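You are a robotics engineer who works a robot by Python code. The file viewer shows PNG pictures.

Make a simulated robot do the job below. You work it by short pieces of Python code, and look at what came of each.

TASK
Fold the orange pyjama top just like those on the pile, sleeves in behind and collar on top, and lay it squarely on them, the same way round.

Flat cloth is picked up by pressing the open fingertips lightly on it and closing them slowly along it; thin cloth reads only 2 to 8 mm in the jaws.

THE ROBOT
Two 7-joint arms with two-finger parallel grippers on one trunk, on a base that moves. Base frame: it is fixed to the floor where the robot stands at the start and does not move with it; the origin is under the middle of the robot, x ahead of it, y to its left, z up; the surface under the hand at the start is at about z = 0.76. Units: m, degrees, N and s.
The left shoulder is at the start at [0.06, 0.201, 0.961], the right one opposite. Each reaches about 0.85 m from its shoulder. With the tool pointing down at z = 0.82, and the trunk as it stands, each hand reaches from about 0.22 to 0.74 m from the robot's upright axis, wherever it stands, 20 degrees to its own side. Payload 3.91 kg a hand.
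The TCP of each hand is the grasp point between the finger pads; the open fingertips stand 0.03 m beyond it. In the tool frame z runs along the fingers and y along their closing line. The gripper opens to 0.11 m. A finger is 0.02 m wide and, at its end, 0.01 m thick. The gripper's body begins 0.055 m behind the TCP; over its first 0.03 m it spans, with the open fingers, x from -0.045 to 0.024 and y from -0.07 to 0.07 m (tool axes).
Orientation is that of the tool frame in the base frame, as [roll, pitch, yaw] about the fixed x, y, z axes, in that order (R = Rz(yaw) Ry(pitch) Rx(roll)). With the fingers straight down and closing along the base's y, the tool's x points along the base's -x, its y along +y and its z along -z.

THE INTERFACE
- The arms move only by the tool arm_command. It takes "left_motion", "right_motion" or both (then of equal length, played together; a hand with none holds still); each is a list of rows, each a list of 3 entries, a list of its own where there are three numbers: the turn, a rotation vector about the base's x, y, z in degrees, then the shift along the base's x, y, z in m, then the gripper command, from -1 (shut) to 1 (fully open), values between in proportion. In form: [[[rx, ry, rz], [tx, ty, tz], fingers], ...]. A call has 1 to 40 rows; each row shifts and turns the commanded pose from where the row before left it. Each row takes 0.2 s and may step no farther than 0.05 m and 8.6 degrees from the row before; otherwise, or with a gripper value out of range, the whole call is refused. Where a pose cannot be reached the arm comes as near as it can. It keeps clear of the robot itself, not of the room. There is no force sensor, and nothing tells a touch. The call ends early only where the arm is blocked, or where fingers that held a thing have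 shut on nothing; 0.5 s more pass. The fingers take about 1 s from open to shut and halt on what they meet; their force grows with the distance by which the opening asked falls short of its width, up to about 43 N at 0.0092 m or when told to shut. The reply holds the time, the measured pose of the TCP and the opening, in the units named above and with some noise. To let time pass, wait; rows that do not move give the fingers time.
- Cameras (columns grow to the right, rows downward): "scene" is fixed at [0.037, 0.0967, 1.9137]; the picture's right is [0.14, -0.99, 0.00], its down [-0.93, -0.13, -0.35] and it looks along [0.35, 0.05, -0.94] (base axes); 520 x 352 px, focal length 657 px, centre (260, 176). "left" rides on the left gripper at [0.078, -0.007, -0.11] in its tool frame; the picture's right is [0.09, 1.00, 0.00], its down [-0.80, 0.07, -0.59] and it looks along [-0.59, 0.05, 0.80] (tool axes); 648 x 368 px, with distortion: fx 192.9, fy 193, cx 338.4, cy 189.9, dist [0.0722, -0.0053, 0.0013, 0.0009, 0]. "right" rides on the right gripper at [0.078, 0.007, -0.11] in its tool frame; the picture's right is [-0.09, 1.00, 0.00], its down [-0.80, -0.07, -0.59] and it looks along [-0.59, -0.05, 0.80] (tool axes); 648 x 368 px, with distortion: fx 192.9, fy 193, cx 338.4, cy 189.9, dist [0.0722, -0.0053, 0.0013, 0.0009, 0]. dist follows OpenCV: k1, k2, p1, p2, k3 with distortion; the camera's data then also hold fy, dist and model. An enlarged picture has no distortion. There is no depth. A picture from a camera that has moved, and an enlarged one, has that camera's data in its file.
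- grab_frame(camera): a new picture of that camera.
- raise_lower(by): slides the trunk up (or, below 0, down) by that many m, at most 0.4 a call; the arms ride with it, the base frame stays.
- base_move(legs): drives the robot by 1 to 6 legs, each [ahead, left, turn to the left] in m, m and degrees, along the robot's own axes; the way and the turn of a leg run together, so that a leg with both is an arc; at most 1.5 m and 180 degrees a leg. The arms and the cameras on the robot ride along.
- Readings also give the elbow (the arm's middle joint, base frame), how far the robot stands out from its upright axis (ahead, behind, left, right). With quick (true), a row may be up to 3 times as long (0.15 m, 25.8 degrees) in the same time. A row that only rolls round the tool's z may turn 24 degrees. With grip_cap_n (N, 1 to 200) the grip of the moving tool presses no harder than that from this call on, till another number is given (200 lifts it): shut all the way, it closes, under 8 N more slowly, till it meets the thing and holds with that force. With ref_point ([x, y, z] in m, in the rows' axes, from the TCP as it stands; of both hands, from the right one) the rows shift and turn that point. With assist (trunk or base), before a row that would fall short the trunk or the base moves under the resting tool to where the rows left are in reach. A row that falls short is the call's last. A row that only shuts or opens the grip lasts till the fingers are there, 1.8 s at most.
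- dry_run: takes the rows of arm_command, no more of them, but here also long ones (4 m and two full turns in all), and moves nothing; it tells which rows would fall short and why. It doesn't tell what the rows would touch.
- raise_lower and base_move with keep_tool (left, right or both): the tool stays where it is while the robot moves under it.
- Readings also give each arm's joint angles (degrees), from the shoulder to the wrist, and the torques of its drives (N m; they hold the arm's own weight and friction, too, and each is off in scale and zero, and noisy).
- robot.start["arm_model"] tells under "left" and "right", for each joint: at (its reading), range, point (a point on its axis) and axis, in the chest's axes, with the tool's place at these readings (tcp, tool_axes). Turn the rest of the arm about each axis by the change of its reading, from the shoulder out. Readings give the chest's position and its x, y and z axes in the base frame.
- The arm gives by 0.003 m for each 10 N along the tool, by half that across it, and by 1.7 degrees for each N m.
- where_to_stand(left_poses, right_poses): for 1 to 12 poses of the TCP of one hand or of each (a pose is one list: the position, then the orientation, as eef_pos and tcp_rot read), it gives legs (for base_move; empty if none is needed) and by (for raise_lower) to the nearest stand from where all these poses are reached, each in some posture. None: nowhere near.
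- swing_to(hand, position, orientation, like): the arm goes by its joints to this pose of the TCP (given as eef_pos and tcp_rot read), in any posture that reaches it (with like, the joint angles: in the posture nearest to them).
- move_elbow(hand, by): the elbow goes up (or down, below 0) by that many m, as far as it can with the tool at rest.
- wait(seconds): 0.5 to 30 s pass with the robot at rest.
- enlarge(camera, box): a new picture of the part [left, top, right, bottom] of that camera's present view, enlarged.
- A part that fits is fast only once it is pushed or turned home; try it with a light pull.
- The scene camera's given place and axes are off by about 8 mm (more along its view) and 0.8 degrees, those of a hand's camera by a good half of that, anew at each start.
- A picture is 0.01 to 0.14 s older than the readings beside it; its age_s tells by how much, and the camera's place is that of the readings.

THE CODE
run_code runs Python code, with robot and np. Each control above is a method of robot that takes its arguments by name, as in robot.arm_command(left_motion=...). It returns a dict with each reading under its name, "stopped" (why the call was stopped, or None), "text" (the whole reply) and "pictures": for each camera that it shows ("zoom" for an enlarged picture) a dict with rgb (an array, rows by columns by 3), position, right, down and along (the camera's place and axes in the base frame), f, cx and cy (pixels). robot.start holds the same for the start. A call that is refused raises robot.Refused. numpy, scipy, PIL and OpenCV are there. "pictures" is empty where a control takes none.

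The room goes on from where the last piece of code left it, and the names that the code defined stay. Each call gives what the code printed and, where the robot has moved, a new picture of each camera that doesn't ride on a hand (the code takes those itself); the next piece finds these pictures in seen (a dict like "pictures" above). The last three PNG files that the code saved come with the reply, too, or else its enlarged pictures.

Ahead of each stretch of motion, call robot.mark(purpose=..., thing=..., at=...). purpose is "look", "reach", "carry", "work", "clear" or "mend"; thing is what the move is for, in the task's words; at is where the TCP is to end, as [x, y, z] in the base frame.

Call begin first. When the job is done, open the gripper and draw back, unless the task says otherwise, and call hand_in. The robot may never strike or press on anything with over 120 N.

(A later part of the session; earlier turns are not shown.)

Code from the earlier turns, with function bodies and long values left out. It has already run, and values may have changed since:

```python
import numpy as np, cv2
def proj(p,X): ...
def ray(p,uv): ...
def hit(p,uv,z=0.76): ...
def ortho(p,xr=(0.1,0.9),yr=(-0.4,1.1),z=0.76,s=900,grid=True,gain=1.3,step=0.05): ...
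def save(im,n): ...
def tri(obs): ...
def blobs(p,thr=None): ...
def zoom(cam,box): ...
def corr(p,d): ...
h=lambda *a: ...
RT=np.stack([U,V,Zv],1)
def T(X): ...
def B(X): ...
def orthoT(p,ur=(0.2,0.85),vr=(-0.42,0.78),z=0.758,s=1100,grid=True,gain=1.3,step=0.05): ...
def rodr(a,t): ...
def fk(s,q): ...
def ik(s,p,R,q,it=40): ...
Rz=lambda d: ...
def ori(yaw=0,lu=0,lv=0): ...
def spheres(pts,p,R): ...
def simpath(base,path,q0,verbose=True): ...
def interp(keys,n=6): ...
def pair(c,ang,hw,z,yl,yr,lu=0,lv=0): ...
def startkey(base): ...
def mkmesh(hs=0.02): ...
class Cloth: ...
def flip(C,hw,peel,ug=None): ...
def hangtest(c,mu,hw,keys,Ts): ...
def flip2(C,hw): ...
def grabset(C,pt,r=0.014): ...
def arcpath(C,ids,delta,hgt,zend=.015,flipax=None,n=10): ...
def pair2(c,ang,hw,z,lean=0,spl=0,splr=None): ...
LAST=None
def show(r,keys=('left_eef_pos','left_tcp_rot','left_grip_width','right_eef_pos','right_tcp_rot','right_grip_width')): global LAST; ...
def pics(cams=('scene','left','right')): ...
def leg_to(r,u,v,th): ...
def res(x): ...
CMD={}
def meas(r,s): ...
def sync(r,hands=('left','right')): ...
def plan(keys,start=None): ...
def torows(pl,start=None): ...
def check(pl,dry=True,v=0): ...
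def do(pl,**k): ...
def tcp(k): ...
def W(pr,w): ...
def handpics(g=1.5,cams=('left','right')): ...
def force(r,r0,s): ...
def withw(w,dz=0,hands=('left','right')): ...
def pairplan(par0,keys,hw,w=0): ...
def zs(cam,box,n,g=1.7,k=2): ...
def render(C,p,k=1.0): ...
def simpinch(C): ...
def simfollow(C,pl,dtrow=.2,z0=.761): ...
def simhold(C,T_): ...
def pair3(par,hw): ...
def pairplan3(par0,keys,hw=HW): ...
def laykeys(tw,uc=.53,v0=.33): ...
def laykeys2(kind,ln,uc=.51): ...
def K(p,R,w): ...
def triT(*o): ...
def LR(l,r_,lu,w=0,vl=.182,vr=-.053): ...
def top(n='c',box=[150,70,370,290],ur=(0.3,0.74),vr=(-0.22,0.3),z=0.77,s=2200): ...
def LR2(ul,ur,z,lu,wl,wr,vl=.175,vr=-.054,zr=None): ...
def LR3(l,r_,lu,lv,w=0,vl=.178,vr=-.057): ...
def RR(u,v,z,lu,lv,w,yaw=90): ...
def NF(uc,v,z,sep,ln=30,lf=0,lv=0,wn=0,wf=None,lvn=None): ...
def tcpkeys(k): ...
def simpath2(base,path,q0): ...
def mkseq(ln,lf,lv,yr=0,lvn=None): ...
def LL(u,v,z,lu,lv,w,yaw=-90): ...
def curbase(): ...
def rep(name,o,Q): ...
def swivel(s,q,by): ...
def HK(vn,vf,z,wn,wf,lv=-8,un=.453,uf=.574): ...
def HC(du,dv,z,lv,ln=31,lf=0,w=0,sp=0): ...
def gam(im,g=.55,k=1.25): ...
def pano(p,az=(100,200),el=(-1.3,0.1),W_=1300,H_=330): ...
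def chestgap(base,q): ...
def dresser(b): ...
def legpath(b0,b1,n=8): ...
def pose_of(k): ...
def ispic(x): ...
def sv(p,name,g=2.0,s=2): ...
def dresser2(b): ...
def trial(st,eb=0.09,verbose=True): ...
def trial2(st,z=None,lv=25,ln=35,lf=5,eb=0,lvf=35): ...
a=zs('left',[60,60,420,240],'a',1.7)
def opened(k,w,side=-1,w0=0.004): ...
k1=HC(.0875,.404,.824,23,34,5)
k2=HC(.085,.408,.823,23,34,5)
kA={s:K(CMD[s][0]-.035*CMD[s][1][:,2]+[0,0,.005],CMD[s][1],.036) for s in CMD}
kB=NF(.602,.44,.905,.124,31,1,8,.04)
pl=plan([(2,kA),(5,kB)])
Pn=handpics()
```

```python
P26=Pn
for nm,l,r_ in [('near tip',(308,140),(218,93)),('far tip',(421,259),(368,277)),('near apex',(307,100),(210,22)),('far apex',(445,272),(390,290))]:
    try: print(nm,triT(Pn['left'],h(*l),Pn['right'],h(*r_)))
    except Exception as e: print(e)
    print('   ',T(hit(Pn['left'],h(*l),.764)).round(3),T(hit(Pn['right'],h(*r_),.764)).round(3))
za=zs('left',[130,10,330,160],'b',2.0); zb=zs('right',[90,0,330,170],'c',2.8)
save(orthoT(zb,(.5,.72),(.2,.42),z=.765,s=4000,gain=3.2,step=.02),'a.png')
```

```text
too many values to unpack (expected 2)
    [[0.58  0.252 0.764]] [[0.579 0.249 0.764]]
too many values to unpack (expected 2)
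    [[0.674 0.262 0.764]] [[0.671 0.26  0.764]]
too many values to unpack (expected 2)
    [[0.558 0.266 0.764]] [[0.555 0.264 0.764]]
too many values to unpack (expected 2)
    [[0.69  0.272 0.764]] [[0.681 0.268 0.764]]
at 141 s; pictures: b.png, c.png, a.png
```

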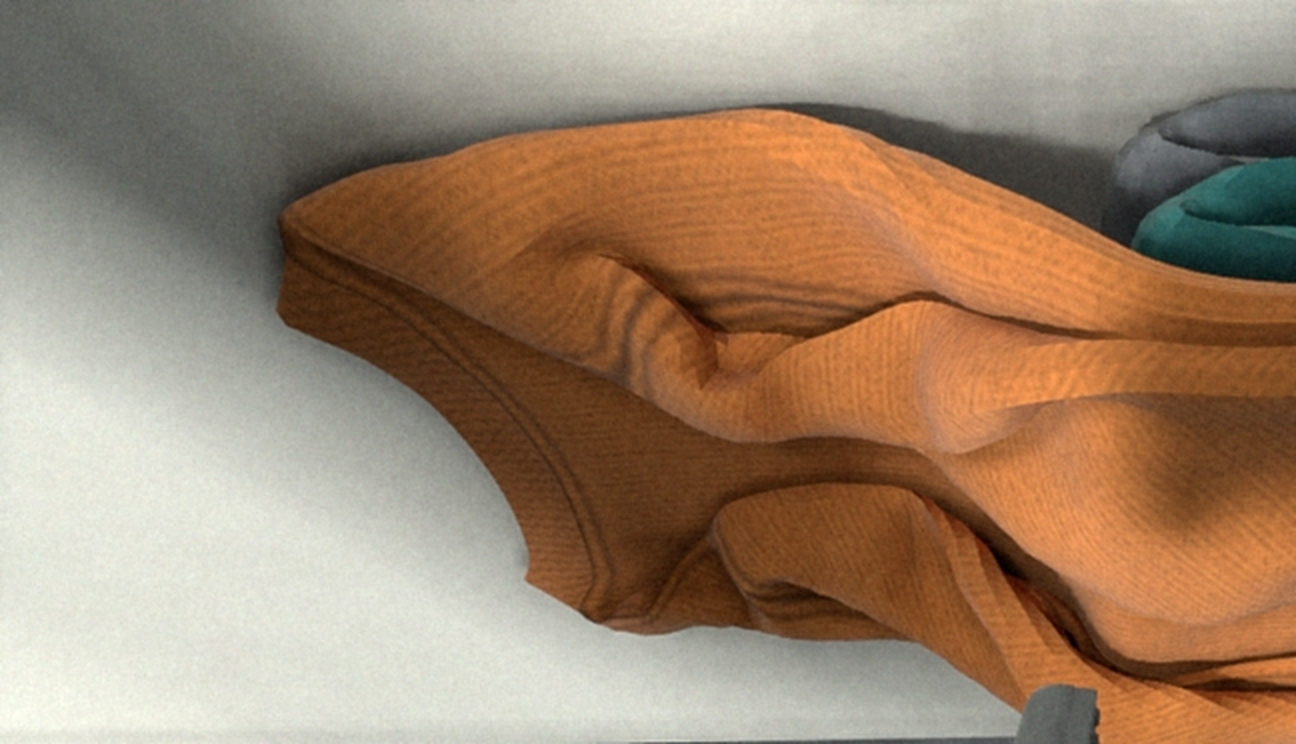

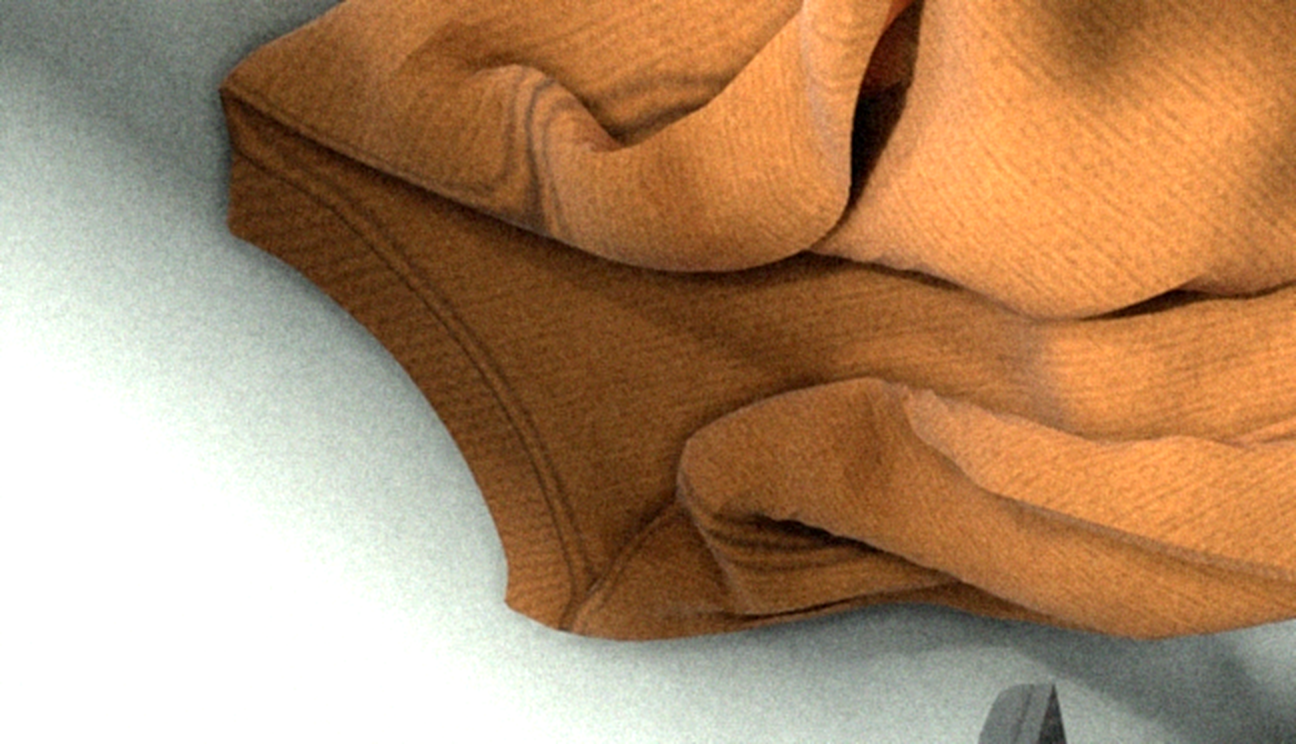

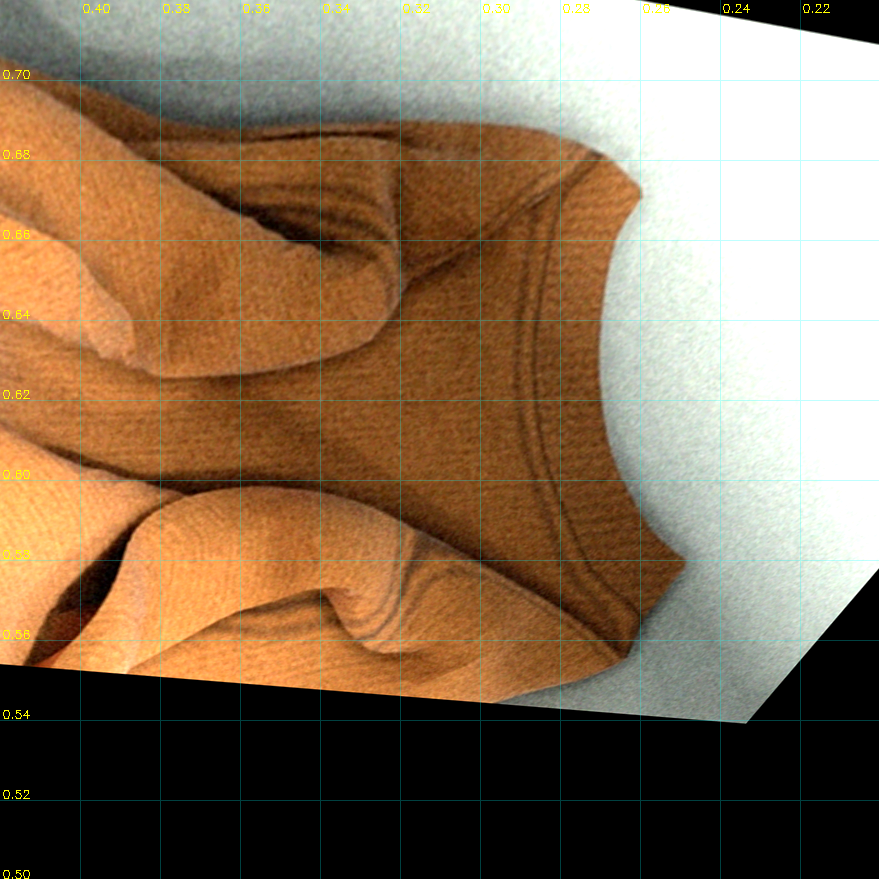

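```python
def CL(uc,v,z,lv,ln=32,lf=0,w=0,sk=0.003,sep=.108): return {'left':K([uc-sep/2,v-sk,z+.005],ori(0,ln,lv),w),'right':K([uc+sep/2,v+sk,z],ori(0,lf,lv),w)}
pl=plan([(4,CL(.618,.30,.86,7,32,0,.045)),(3,CL(.622,.263,.785,6,32,0,.045))]); check(pl)
arc=[(3,CL(.622,.288,.80,6)),(2,CL(.619,.295,.85,5)),(2,CL(.614,.322,.907,6)),(2,CL(.609,.373,.951,9)),(2,CL(.605,.435,.966,12,32,1,0,.001)),(2,CL(.603,.496,.952,16,33,2,0,.001)),(2,CL(.602,.546,.911,20,34,3,0,.002)),(2,CL(.602,.571,.868,22,35,4,0,.002)),(2,CL(.602,.578,.846,23,35,4,0,.002))]
p2=plan([(2,CL(.622,.285,.762,6))]+arc,start={s:pl[s][-1] for s in pl}); check({s:pl[s]+p2[s] for s in pl})
```

```text
left_motion 7 max step 0.047 turn 0.4
right_motion 7 max step 0.045 turn 0.4
model: err 0.0000 0.0000 gap 0.029 (row 5) walls 0.054 0.219
every row is in reach
left_motion 28 max step 0.047 turn 2.0
right_motion 28 max step 0.045 turn 2.1
model: err 0.0002 0.0002 gap 0.022 (row 27) walls 0.054 0.112
every row is in reach
at 141 s; pictures: scene
```

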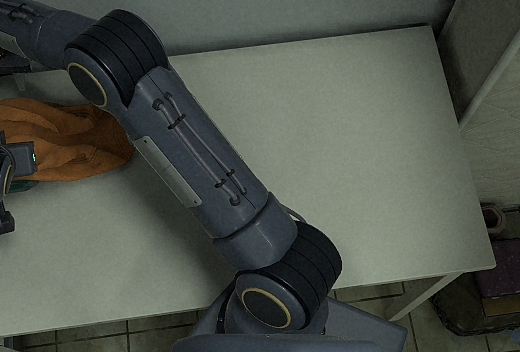

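```python
r=do(pl); r0=r; Pn=handpics()
za=zs('left',[250,70,450,220],'b',2.2); zb=zs('right',[240,40,440,220],'c',3.0)
save(orthoT(Pn['right'],(.54,.72),(.2,.38),z=.764,s=4500,gain=3.2,step=.02),'a.png')
```

```text
t 143.3 stopped None
left T [0.5507 0.2582 0.8154] [172.9, 32.0, -166.1] w 0.0439 q [-34.2, 95.0, 41.1, 61.1, -97.5, 43.5, 46.9] tq [-4.43, -29.35, 3.47, -3.66, -0.43, -0.28, -0.03] elb [0.19 0.37 1.12]
right T [0.6748 0.2638 0.8154] [173.7, 0.0, -164.2] w 0.0433 q [27.9, 47.3, -9.1, 81.7, -7.2, 37.5, 30.6] tq [-4.92, -17.09, 0.75, -3.9, 0.09, 0.07, 0.12] elb [0.51 0.12 1.26]
left tip [0.5666 0.2614 0.7902] off [-1.4  1.4  0.2] deg [ 0.3 -0.1  0.2]
right tip [0.6748 0.2671 0.7856] off [-1.2  1.1  0.6] deg [0.3 0.  0. ]
at 143 s; pictures: scene, b.png, c.png, a.png
```

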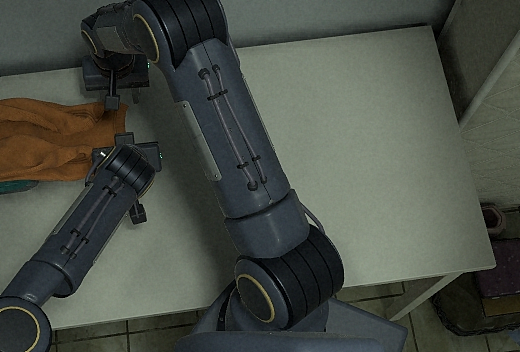

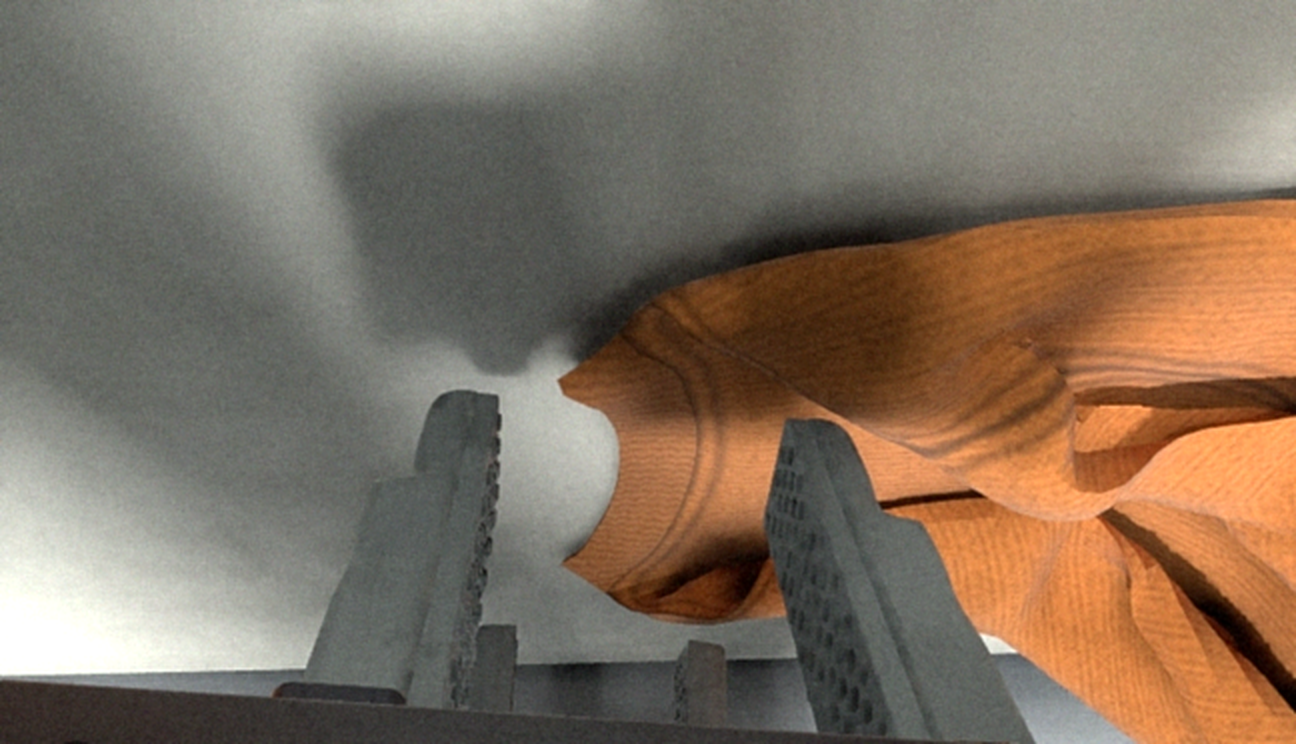

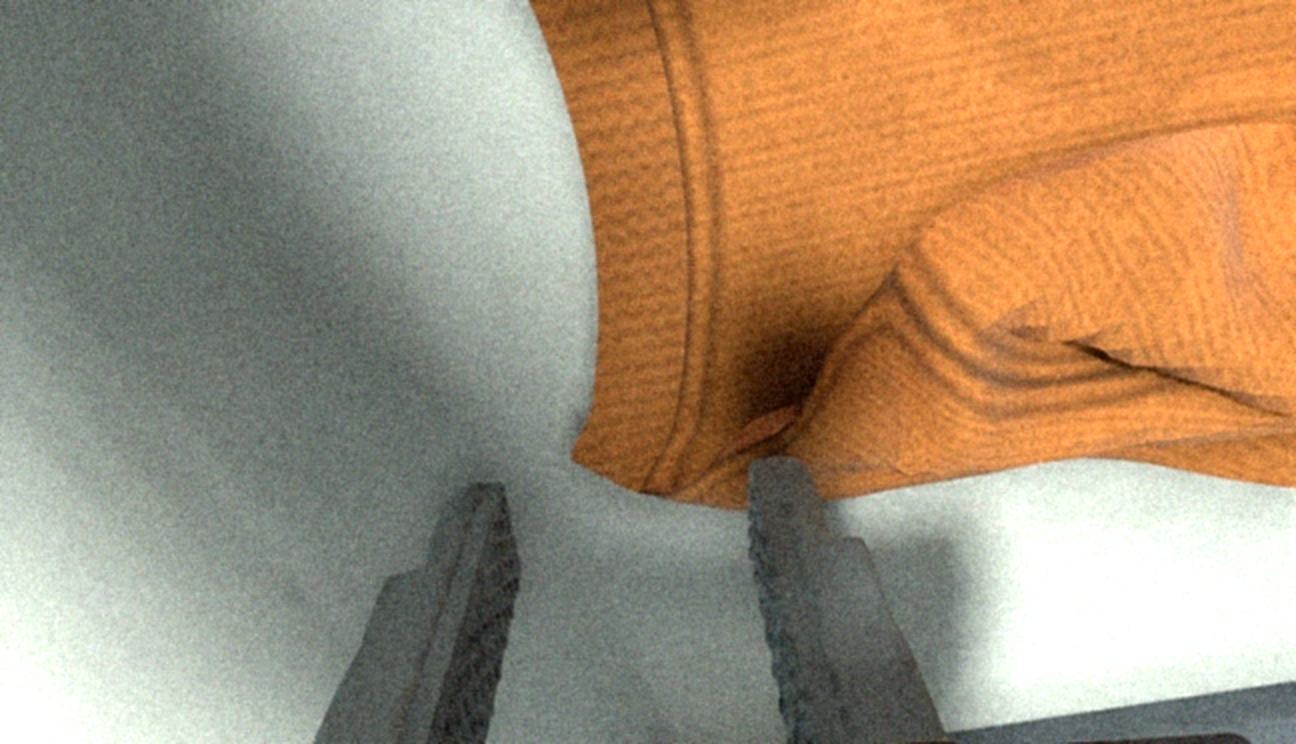

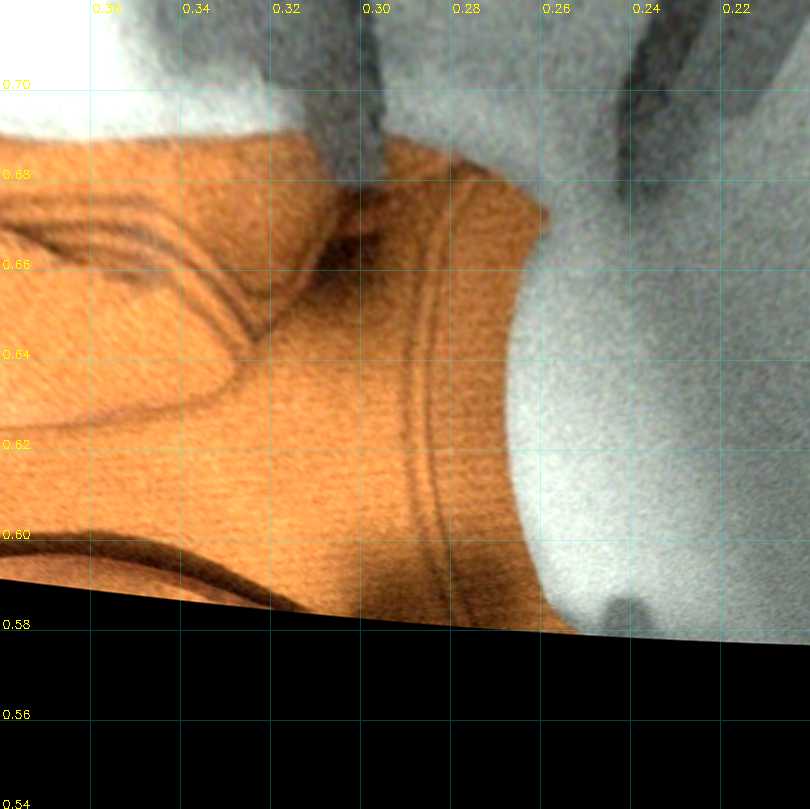

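```python
S_=.106
pl=plan([(2,CL(.623,.2625,.7645,6,32,0,.045,sep=S_)),(1,CL(.623,.2625,.7612,6,32,0,.045,sep=S_)),(5,CL(.623,.278,.7612,6,32,0,.014,sep=S_)),(2,CL(.623,.282,.762,6,32,0,0,sep=S_)),(1,CL(.623,.282,.762,6,32,0,0,sep=S_))]); check(pl,dry=False)
robot.mark(purpose='reach',thing='collar end of the orange pyjama top',at=tcp(pl['left'][-1]))
r=do(pl); print([force(r,r0,s) for s in ('left','right')])
za=zs('left',[250,70,450,220],'b',2.2); zb=zs('right',[240,40,440,220],'c',3.0)
```

```text
left_motion 11 max step 0.013 turn 0.0
right_motion 11 max step 0.013 turn 0.0
model: err 0.0001 0.0001 gap 0.027 (row 2) walls 0.054 0.288
t 145.9 stopped None
left T [0.5536 0.2777 0.7935] [173.2, 32.0, -166.3] w 0.0026 q [-32.5, 97.3, 39.8, 58.2, -96.7, 40.7, 43.5] tq [-4.23, -26.9, 2.61, -3.69, -0.39, -0.08, -0.05] elb [0.19 0.38 1.1 ]
right T [0.6748 0.2832 0.7932] [174.1, 0.1, -164.3] w 0.0 q [26.5, 51.9, -9.6, 78.1, -6.9, 36.9, 32.3] tq [-4.87, -15.02, 0.74, -3.76, 0.17, -0.08, 0.11] elb [0.51 0.14 1.24]
left tip [0.5695 0.2806 0.7682] off [-0.5  1.6  1.2] deg [ 0.1 -0.1 -0.1]
right tip [0.6749 0.2862 0.7634] off [-1.1  1.2  1.4] deg [-0.1 -0.1 -0.1]
[array([ 1.7, -2.9, -5.3]), array([ 2. , -0.2, -4.9])]
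at 146 s; pictures: scene, b.png, c.png
```

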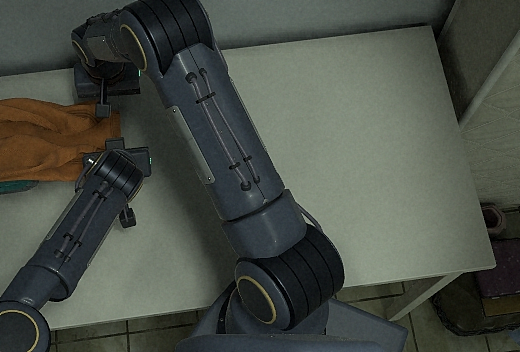

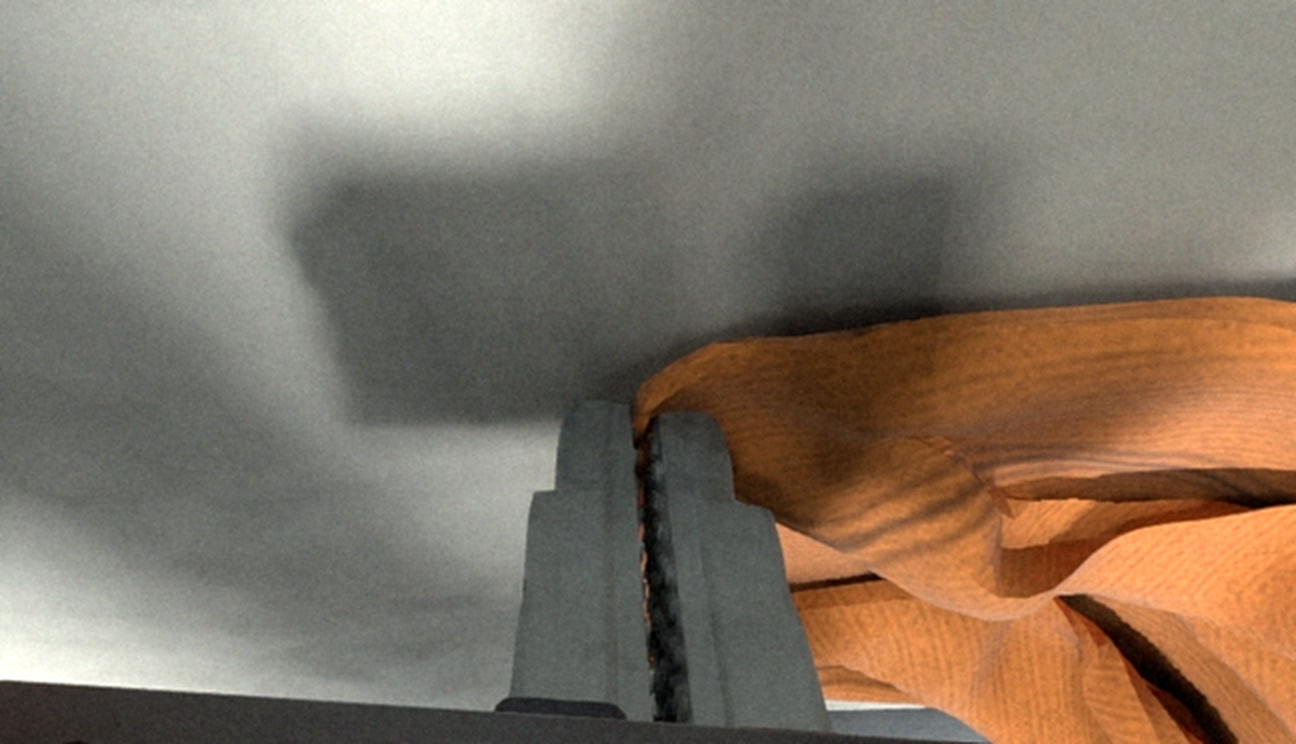

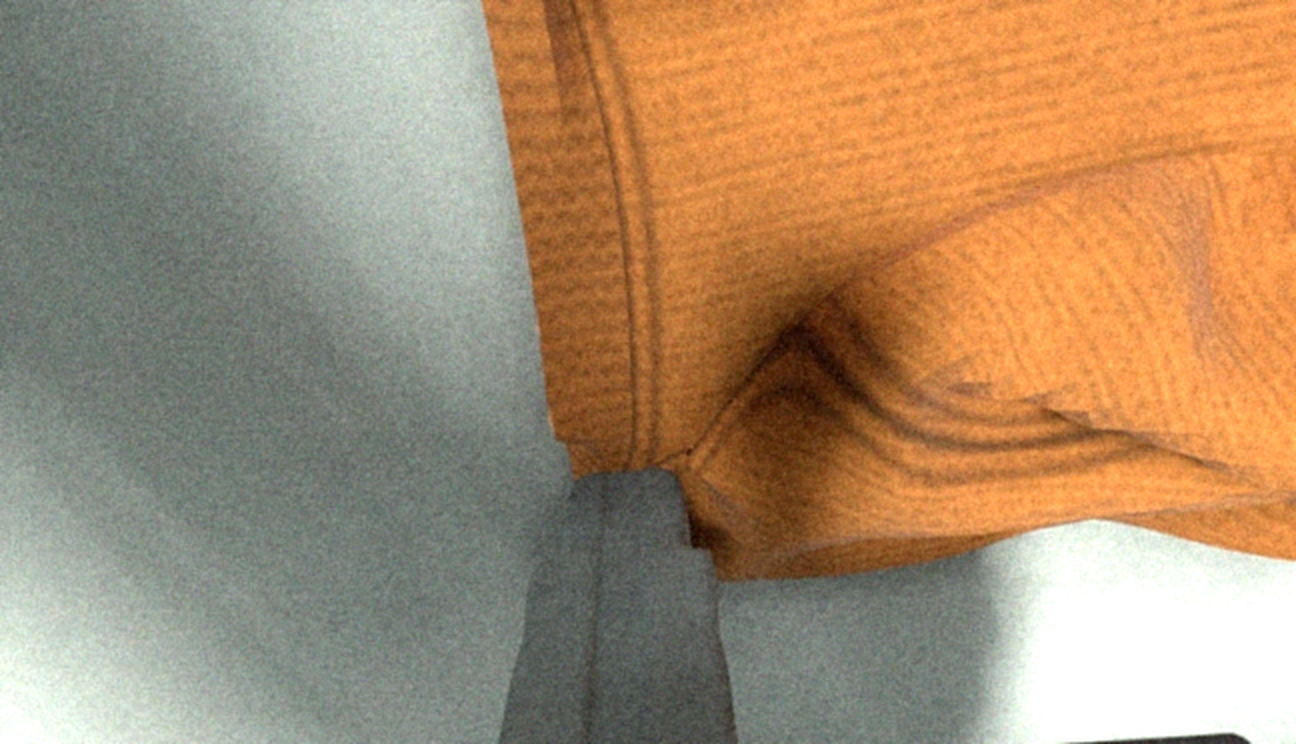

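```python
def FR(vin,w,lv,dz,u=.675):
    "far hand with its inner pad at vin, outer tip dz above the table"
    a=np.radians(lv); return {'right':K([u,vin-w/2*np.cos(a),.760+(w/2+.005)*np.sin(a)+dz],ori(0,0,lv),w)}
pl=plan([(1,FR(.287,.004,6,.008)),(3,FR(.290,.046,11,.008)),(2,FR(.290,.046,11,-.002)),(3,FR(.290,.028,11,-.003)),(3,FR(.290,.014,11,-.003)),(2,FR(.288,0,11,-.0005)),(1,FR(.288,0,11,-.0005))])
check({'right':pl['right'],'left':[CMD['left']]*len(pl['right'])},dry=False)
robot.mark(purpose='mend',thing='far collar corner of the orange pyjama top',at=tcp(pl['right'][-1]))
r=do(pl); print([force(r,r0,s) for s in ('left','right')])
za=zs('left',[250,70,450,220],'b',2.2); zb=zs('right',[240,40,440,220],'c',3.0)
```

```text
right_motion 15 max step 0.009 turn 1.7
left_motion 15 max step 0.000 turn 0.0
model: err 0.0000 0.0000 gap 0.025 (row 12) walls 0.055 0.287
t 149.0 stopped None
left T [0.5535 0.2777 0.7934] [173.2, 32.0, -166.3] w 0.0026 q [-32.5, 97.3, 39.8, 58.1, -96.7, 40.7, 43.4] tq [-4.41, -26.8, 2.48, -3.2, -0.34, -0.02, 0.02] elb [0.19 0.38 1.1 ]
right T [0.6736 0.2841 0.7921] [169.0, -0.1, -164.3] w 0.0013 q [30.7, 50.7, -5.5, 80.2, -4.2, 33.2, 27.7] tq [-3.98, -13.8, 2.04, -2.63, 0.28, -0.16, 0.05] elb [0.52 0.12 1.24]
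right tip [0.6736 0.2898 0.7627] off [-1.4  1.8  2.2] deg [ 0.   0.1 -0.1]
[array([ 0.5, -1.6, -4.7]), array([ 1.7,  1.2, -6.9])]
at 149 s; pictures: scene, b.png, c.png
```

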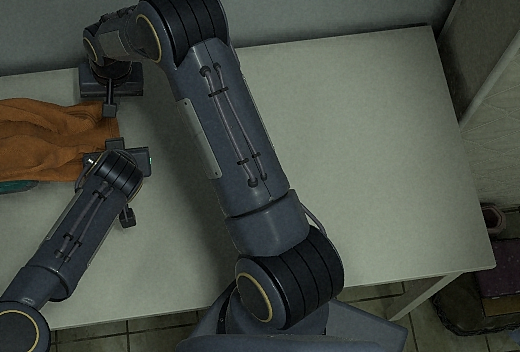

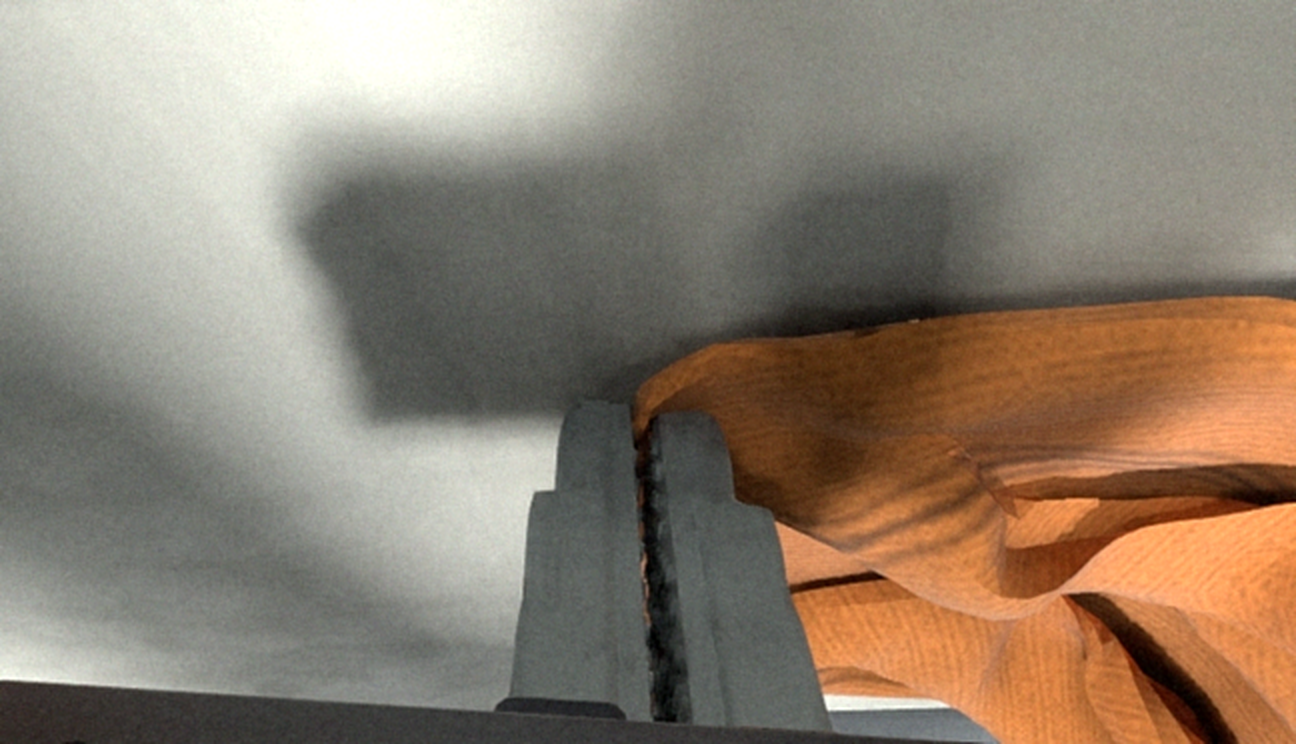

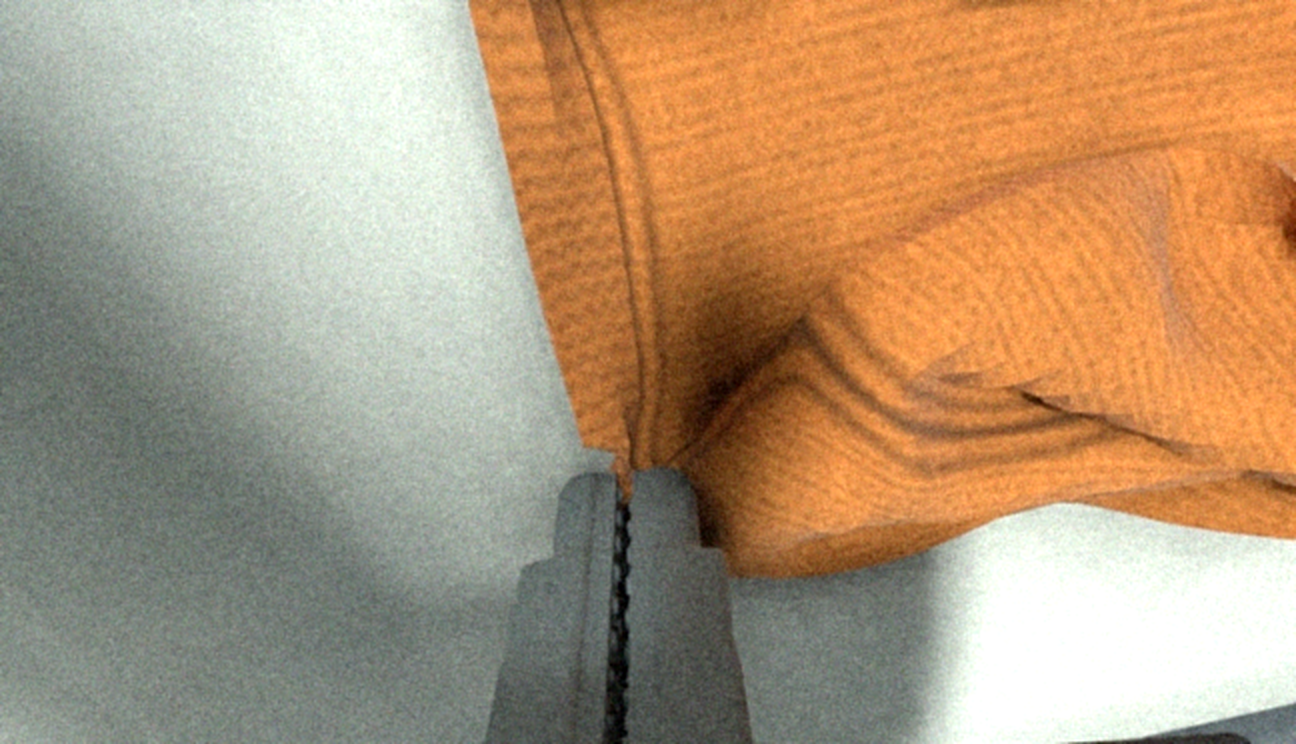

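```python
def CM(uc,v,z,lv,ln=32,lf=0,w=0,sk=.004,dl=0): return {'left':K([uc-.0525,v-sk,z+.004],ori(0,ln,lv),w),'right':K([uc+.0525,v+sk,z],ori(0,lf,lv+dl),w)}
robot.mark(purpose='work',thing='orange pyjama top',at=tcp(CM(.602,.578,.846,23,35,3)['left']))
pl=plan([(2,CM(.6225,.285,.775,6,dl=4)),(3,CM(.621,.287,.815,6,dl=1))]); check(pl,dry=False)
r=do(pl); Pn=handpics(); zb=zs('right',[280,100,400,190],'c',3.0)
```

```text
left_motion 5 max step 0.016 turn 0.0
right_motion 5 max step 0.016 turn 1.0
model: err 0.0001 0.0001 gap 0.026 (row 0) walls 0.055 0.279
t 150.9 stopped None
left T [0.5517 0.2811 0.8449] [173.2, 31.9, -166.3] w 0.0025 q [-32.4, 91.2, 41.5, 61.7, -92.6, 44.0, 41.3] tq [-5.18, -28.33, 3.4, -3.96, -0.55, -0.46, -0.03] elb [0.18 0.38 1.14]
right T [0.6723 0.2884 0.845 ] [172.7, 0.0, -164.3] w 0.0012 q [24.5, 45.3, -9.4, 80.3, -6.2, 40.9, 32.4] tq [-4.44, -16.26, 1.15, -4.45, 0.14, -0.04, 0.07] elb [0.5  0.12 1.27]
left tip [0.5675 0.2841 0.8196] off [-1.   1.1  0.6] deg [ 0.1  0.  -0.1]
right tip [0.6723 0.2922 0.8152] off [-1.2  1.2  0.2] deg [ 0.3 -0.  -0.1]
at 151 s; pictures: scene, left.png, right.png, c.png
```

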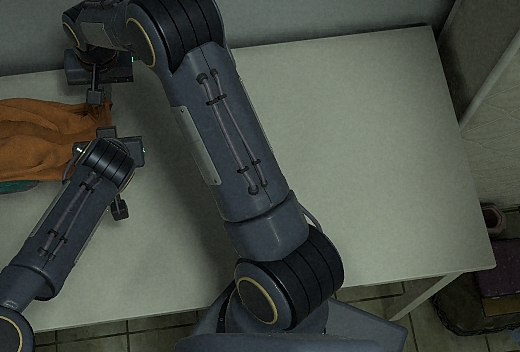

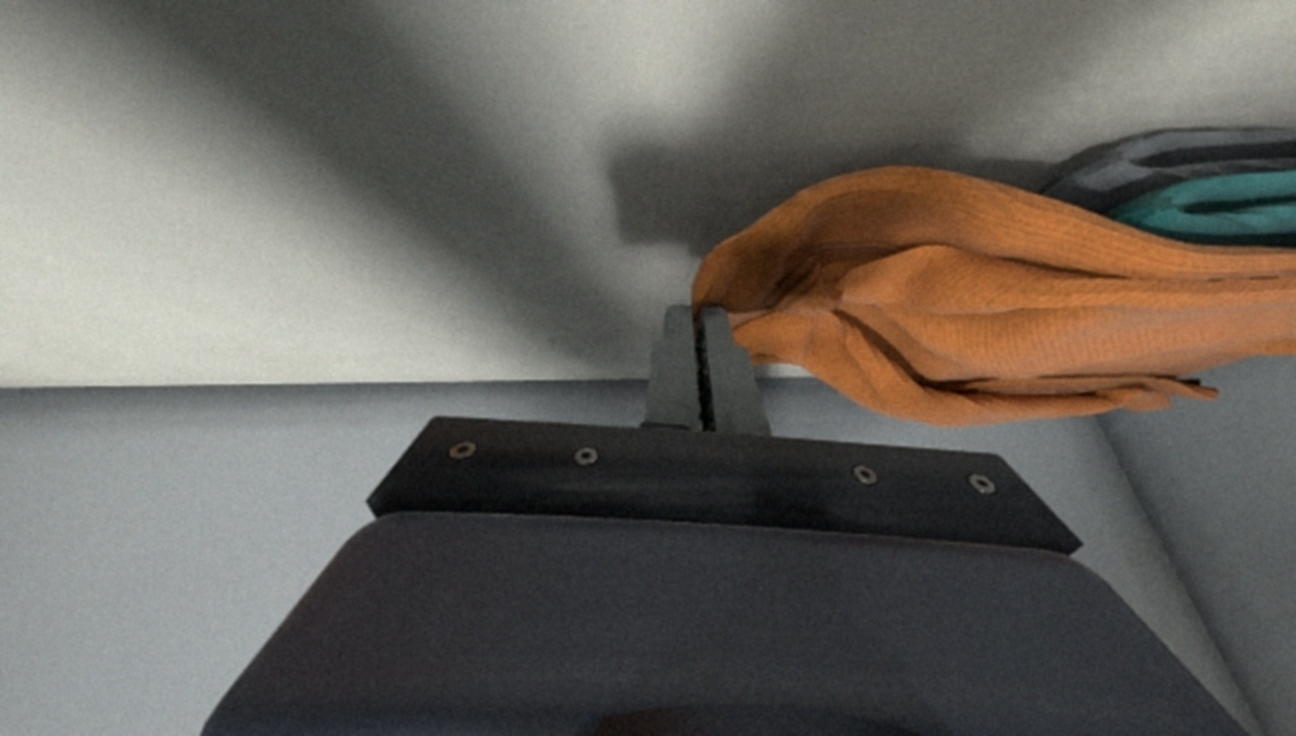

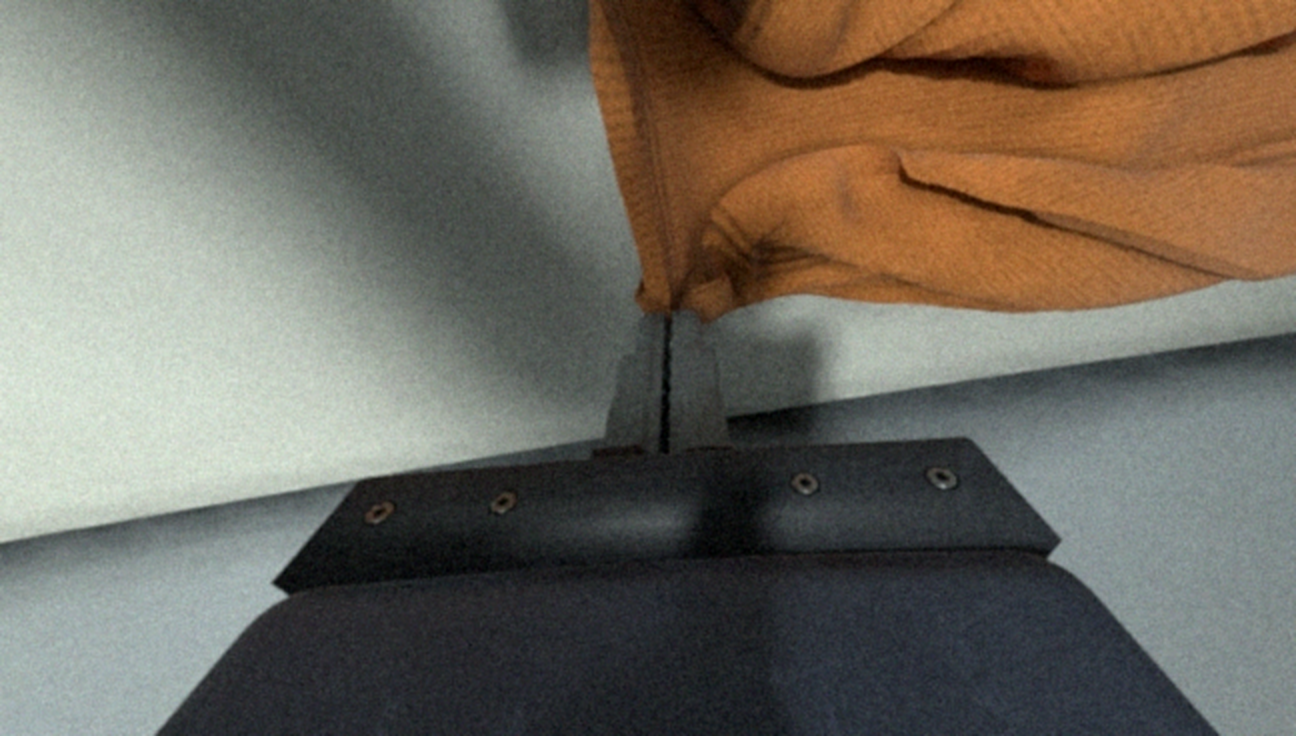

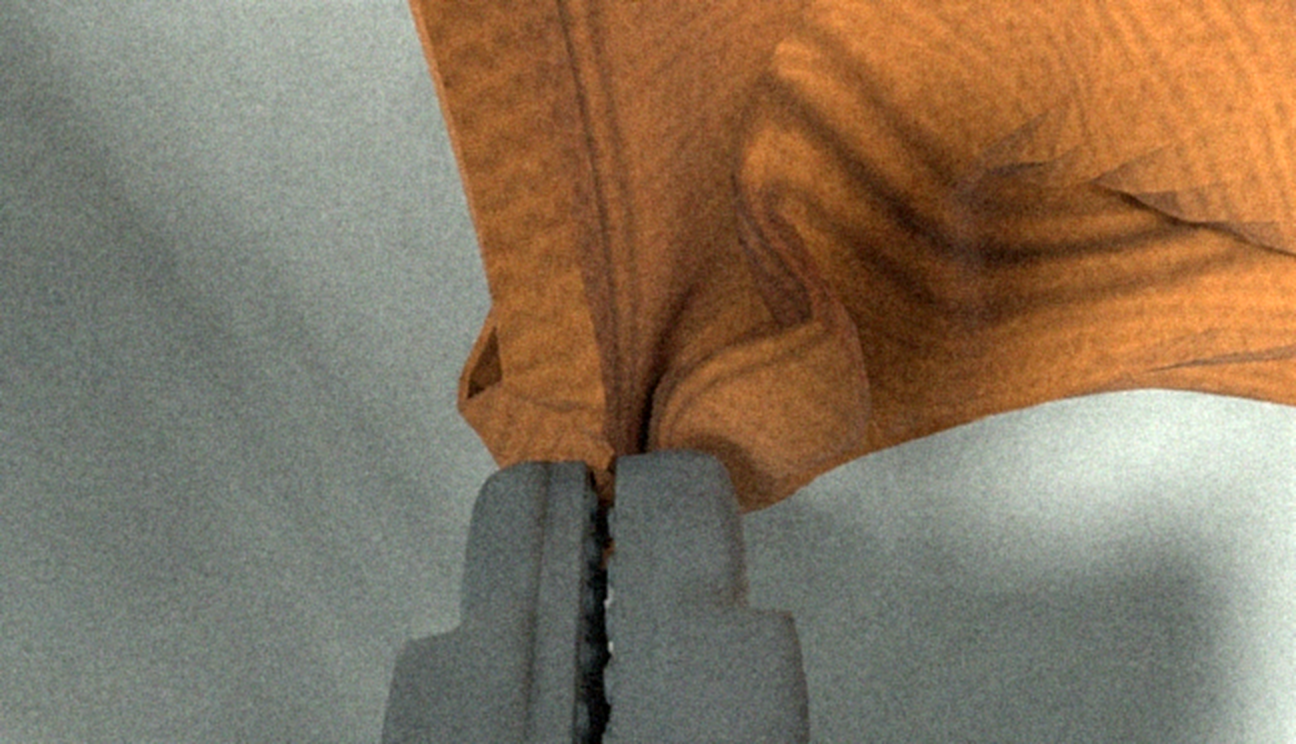

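```python
pl=plan([(2,CM(.618,.296,.858,6)),(2,CM(.613,.324,.911,7)),(2,CM(.608,.374,.953,9)),(2,CM(.604,.436,.967,12,32,1)),(2,CM(.602,.497,.953,16,33,2)),(2,CM(.601,.547,.913,20,34,3)),(3,CM(.601,.574,.868,22,35,3))]); check(pl)
r=do(pl); Pn=handpics(); Zs=top('a',[0,60,200,220],(.46,.76),(.30,.55),0.83,2600)
```

```text
left_motion 15 max step 0.033 turn 2.0
right_motion 15 max step 0.033 turn 2.1
model: err 0.0000 0.0000 gap 0.021 (row 11) walls 0.058 0.112
every row is in reach
t 154.4 stopped None
left T [0.5309 0.5608 0.8936] [155.0, 34.0, -172.0] w 0.0025 q [-14.8, 85.8, 41.1, 50.3, -93.2, 40.5, 13.9] tq [-7.33, -30.43, 2.9, -4.39, -0.56, -0.45, -0.03] elb [0.11 0.47 1.13]
right T [0.6511 0.5691 0.896 ] [158.0, 2.9, -164.8] w 0.0012 q [7.9, 68.5, -5.9, 36.4, -2.2, 53.0, 48.1] tq [-6.62, -19.81, 0.81, -6.65, 0.3, -0.2, 0.06] elb [0.46 0.25 1.18]
left tip [0.5476 0.5713 0.8711] off [-0.9  1.3 -0.9] deg [-0.1  0.  -0.1]
right tip [0.6526 0.5804 0.8682] off [-0.9  2.4  0.2] deg [-0.  0. -0.]
at 156 s; pictures: scene, left.png, right.png, a.png
```

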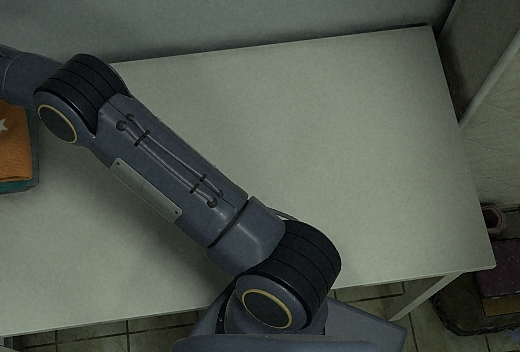

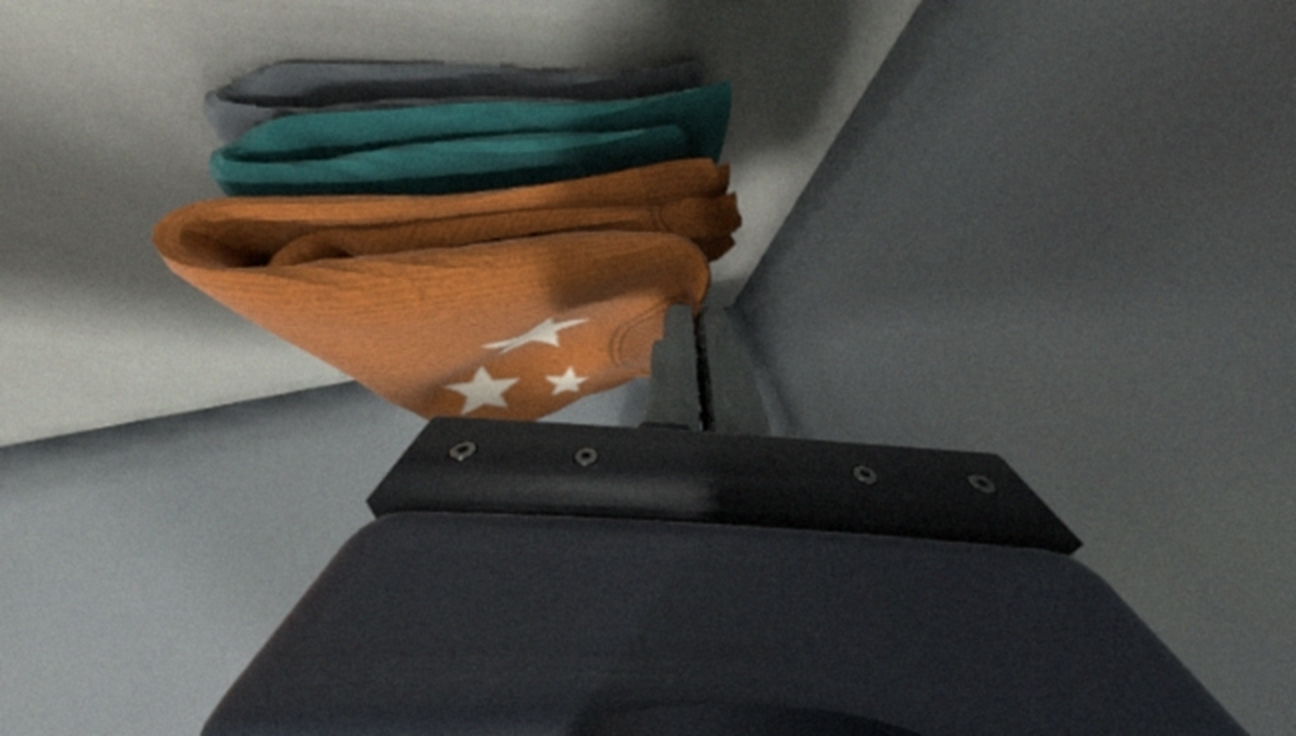

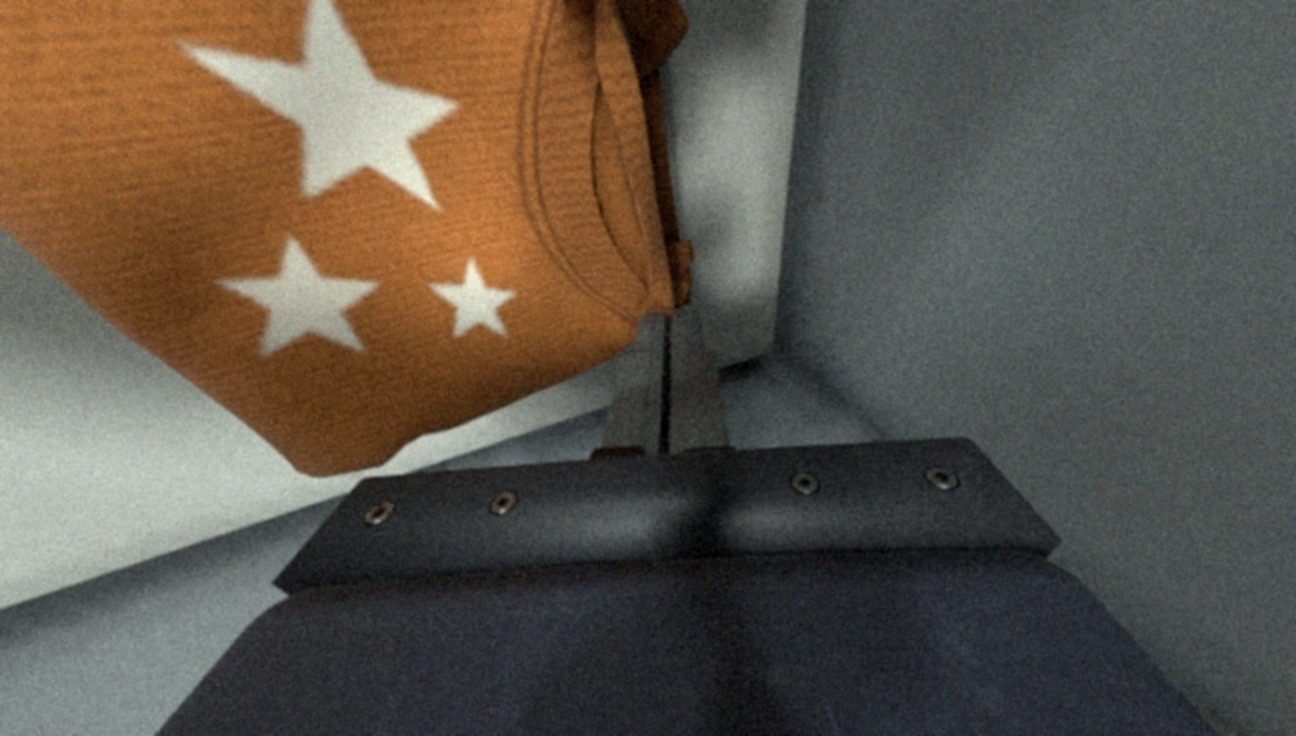

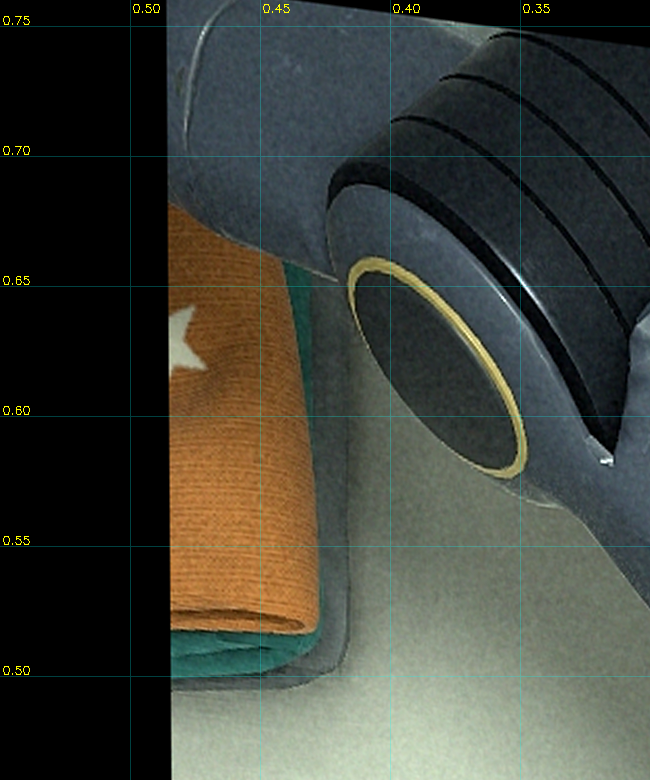

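```python
def hitu(p,uv,u):
    r=(RT.T@ray(p,uv).T).T[0]; o=T(p['position']); return (o+r*(u-o[0])/r[0]).round(4)
za=zs('left',[60,10,400,220],'b',1.8)
q=dict(za)
# side view: resample on the plane u=0.527
def side(p,u,vr=(.41,.65),zr=(.75,.91),s=5000,g=1.9,name='a.png'):
    import cv2
    vv=np.arange(vr[1],vr[0],-1/s); zz=np.arange(zr[1],zr[0],-1/s); V,Z=np.meshgrid(vv,zz)
    X=np.stack([np.full_like(V,u),V,Z],-1)@RT.T-np.array(p['position'])
    d=X@np.array(p['along']); x=p['cx']+p['f']*(X@np.array(p['right']))/d; y=p['cy']+p['f']*(X@np.array(p['down']))/d
    im=np.clip(cv2.remap(p['rgb'],x.astype(np.float32),y.astype(np.float32),cv2.INTER_CUBIC)*g,0,255).astype(np.uint8)
    for v in np.arange(np.ceil(vr[0]*50)/50,vr[1],.02): c=int((vr[1]-v)*s); im[:,c:c+1]=(0,255,200); cv2.putText(im,'%.2f'%v,(c+2,14),0,.5,(255,255,0))
    for z in np.arange(np.ceil(zr[0]*50)/50,zr[1],.02): c=int((zr[1]-z)*s); im[c:c+1]=(0,255,200); cv2.putText(im,'%.2f'%z,(2,c-3),0,.5,(255,255,0))
    save(im,name)
side(za,.527)
save(orthoT(Pn['right'],(.5,.72),(.40,.66),z=.84,s=4000,gain=2.4,step=.02),'c.png')
```

```text
at 159 s; pictures: b.png, a.png, c.png
```

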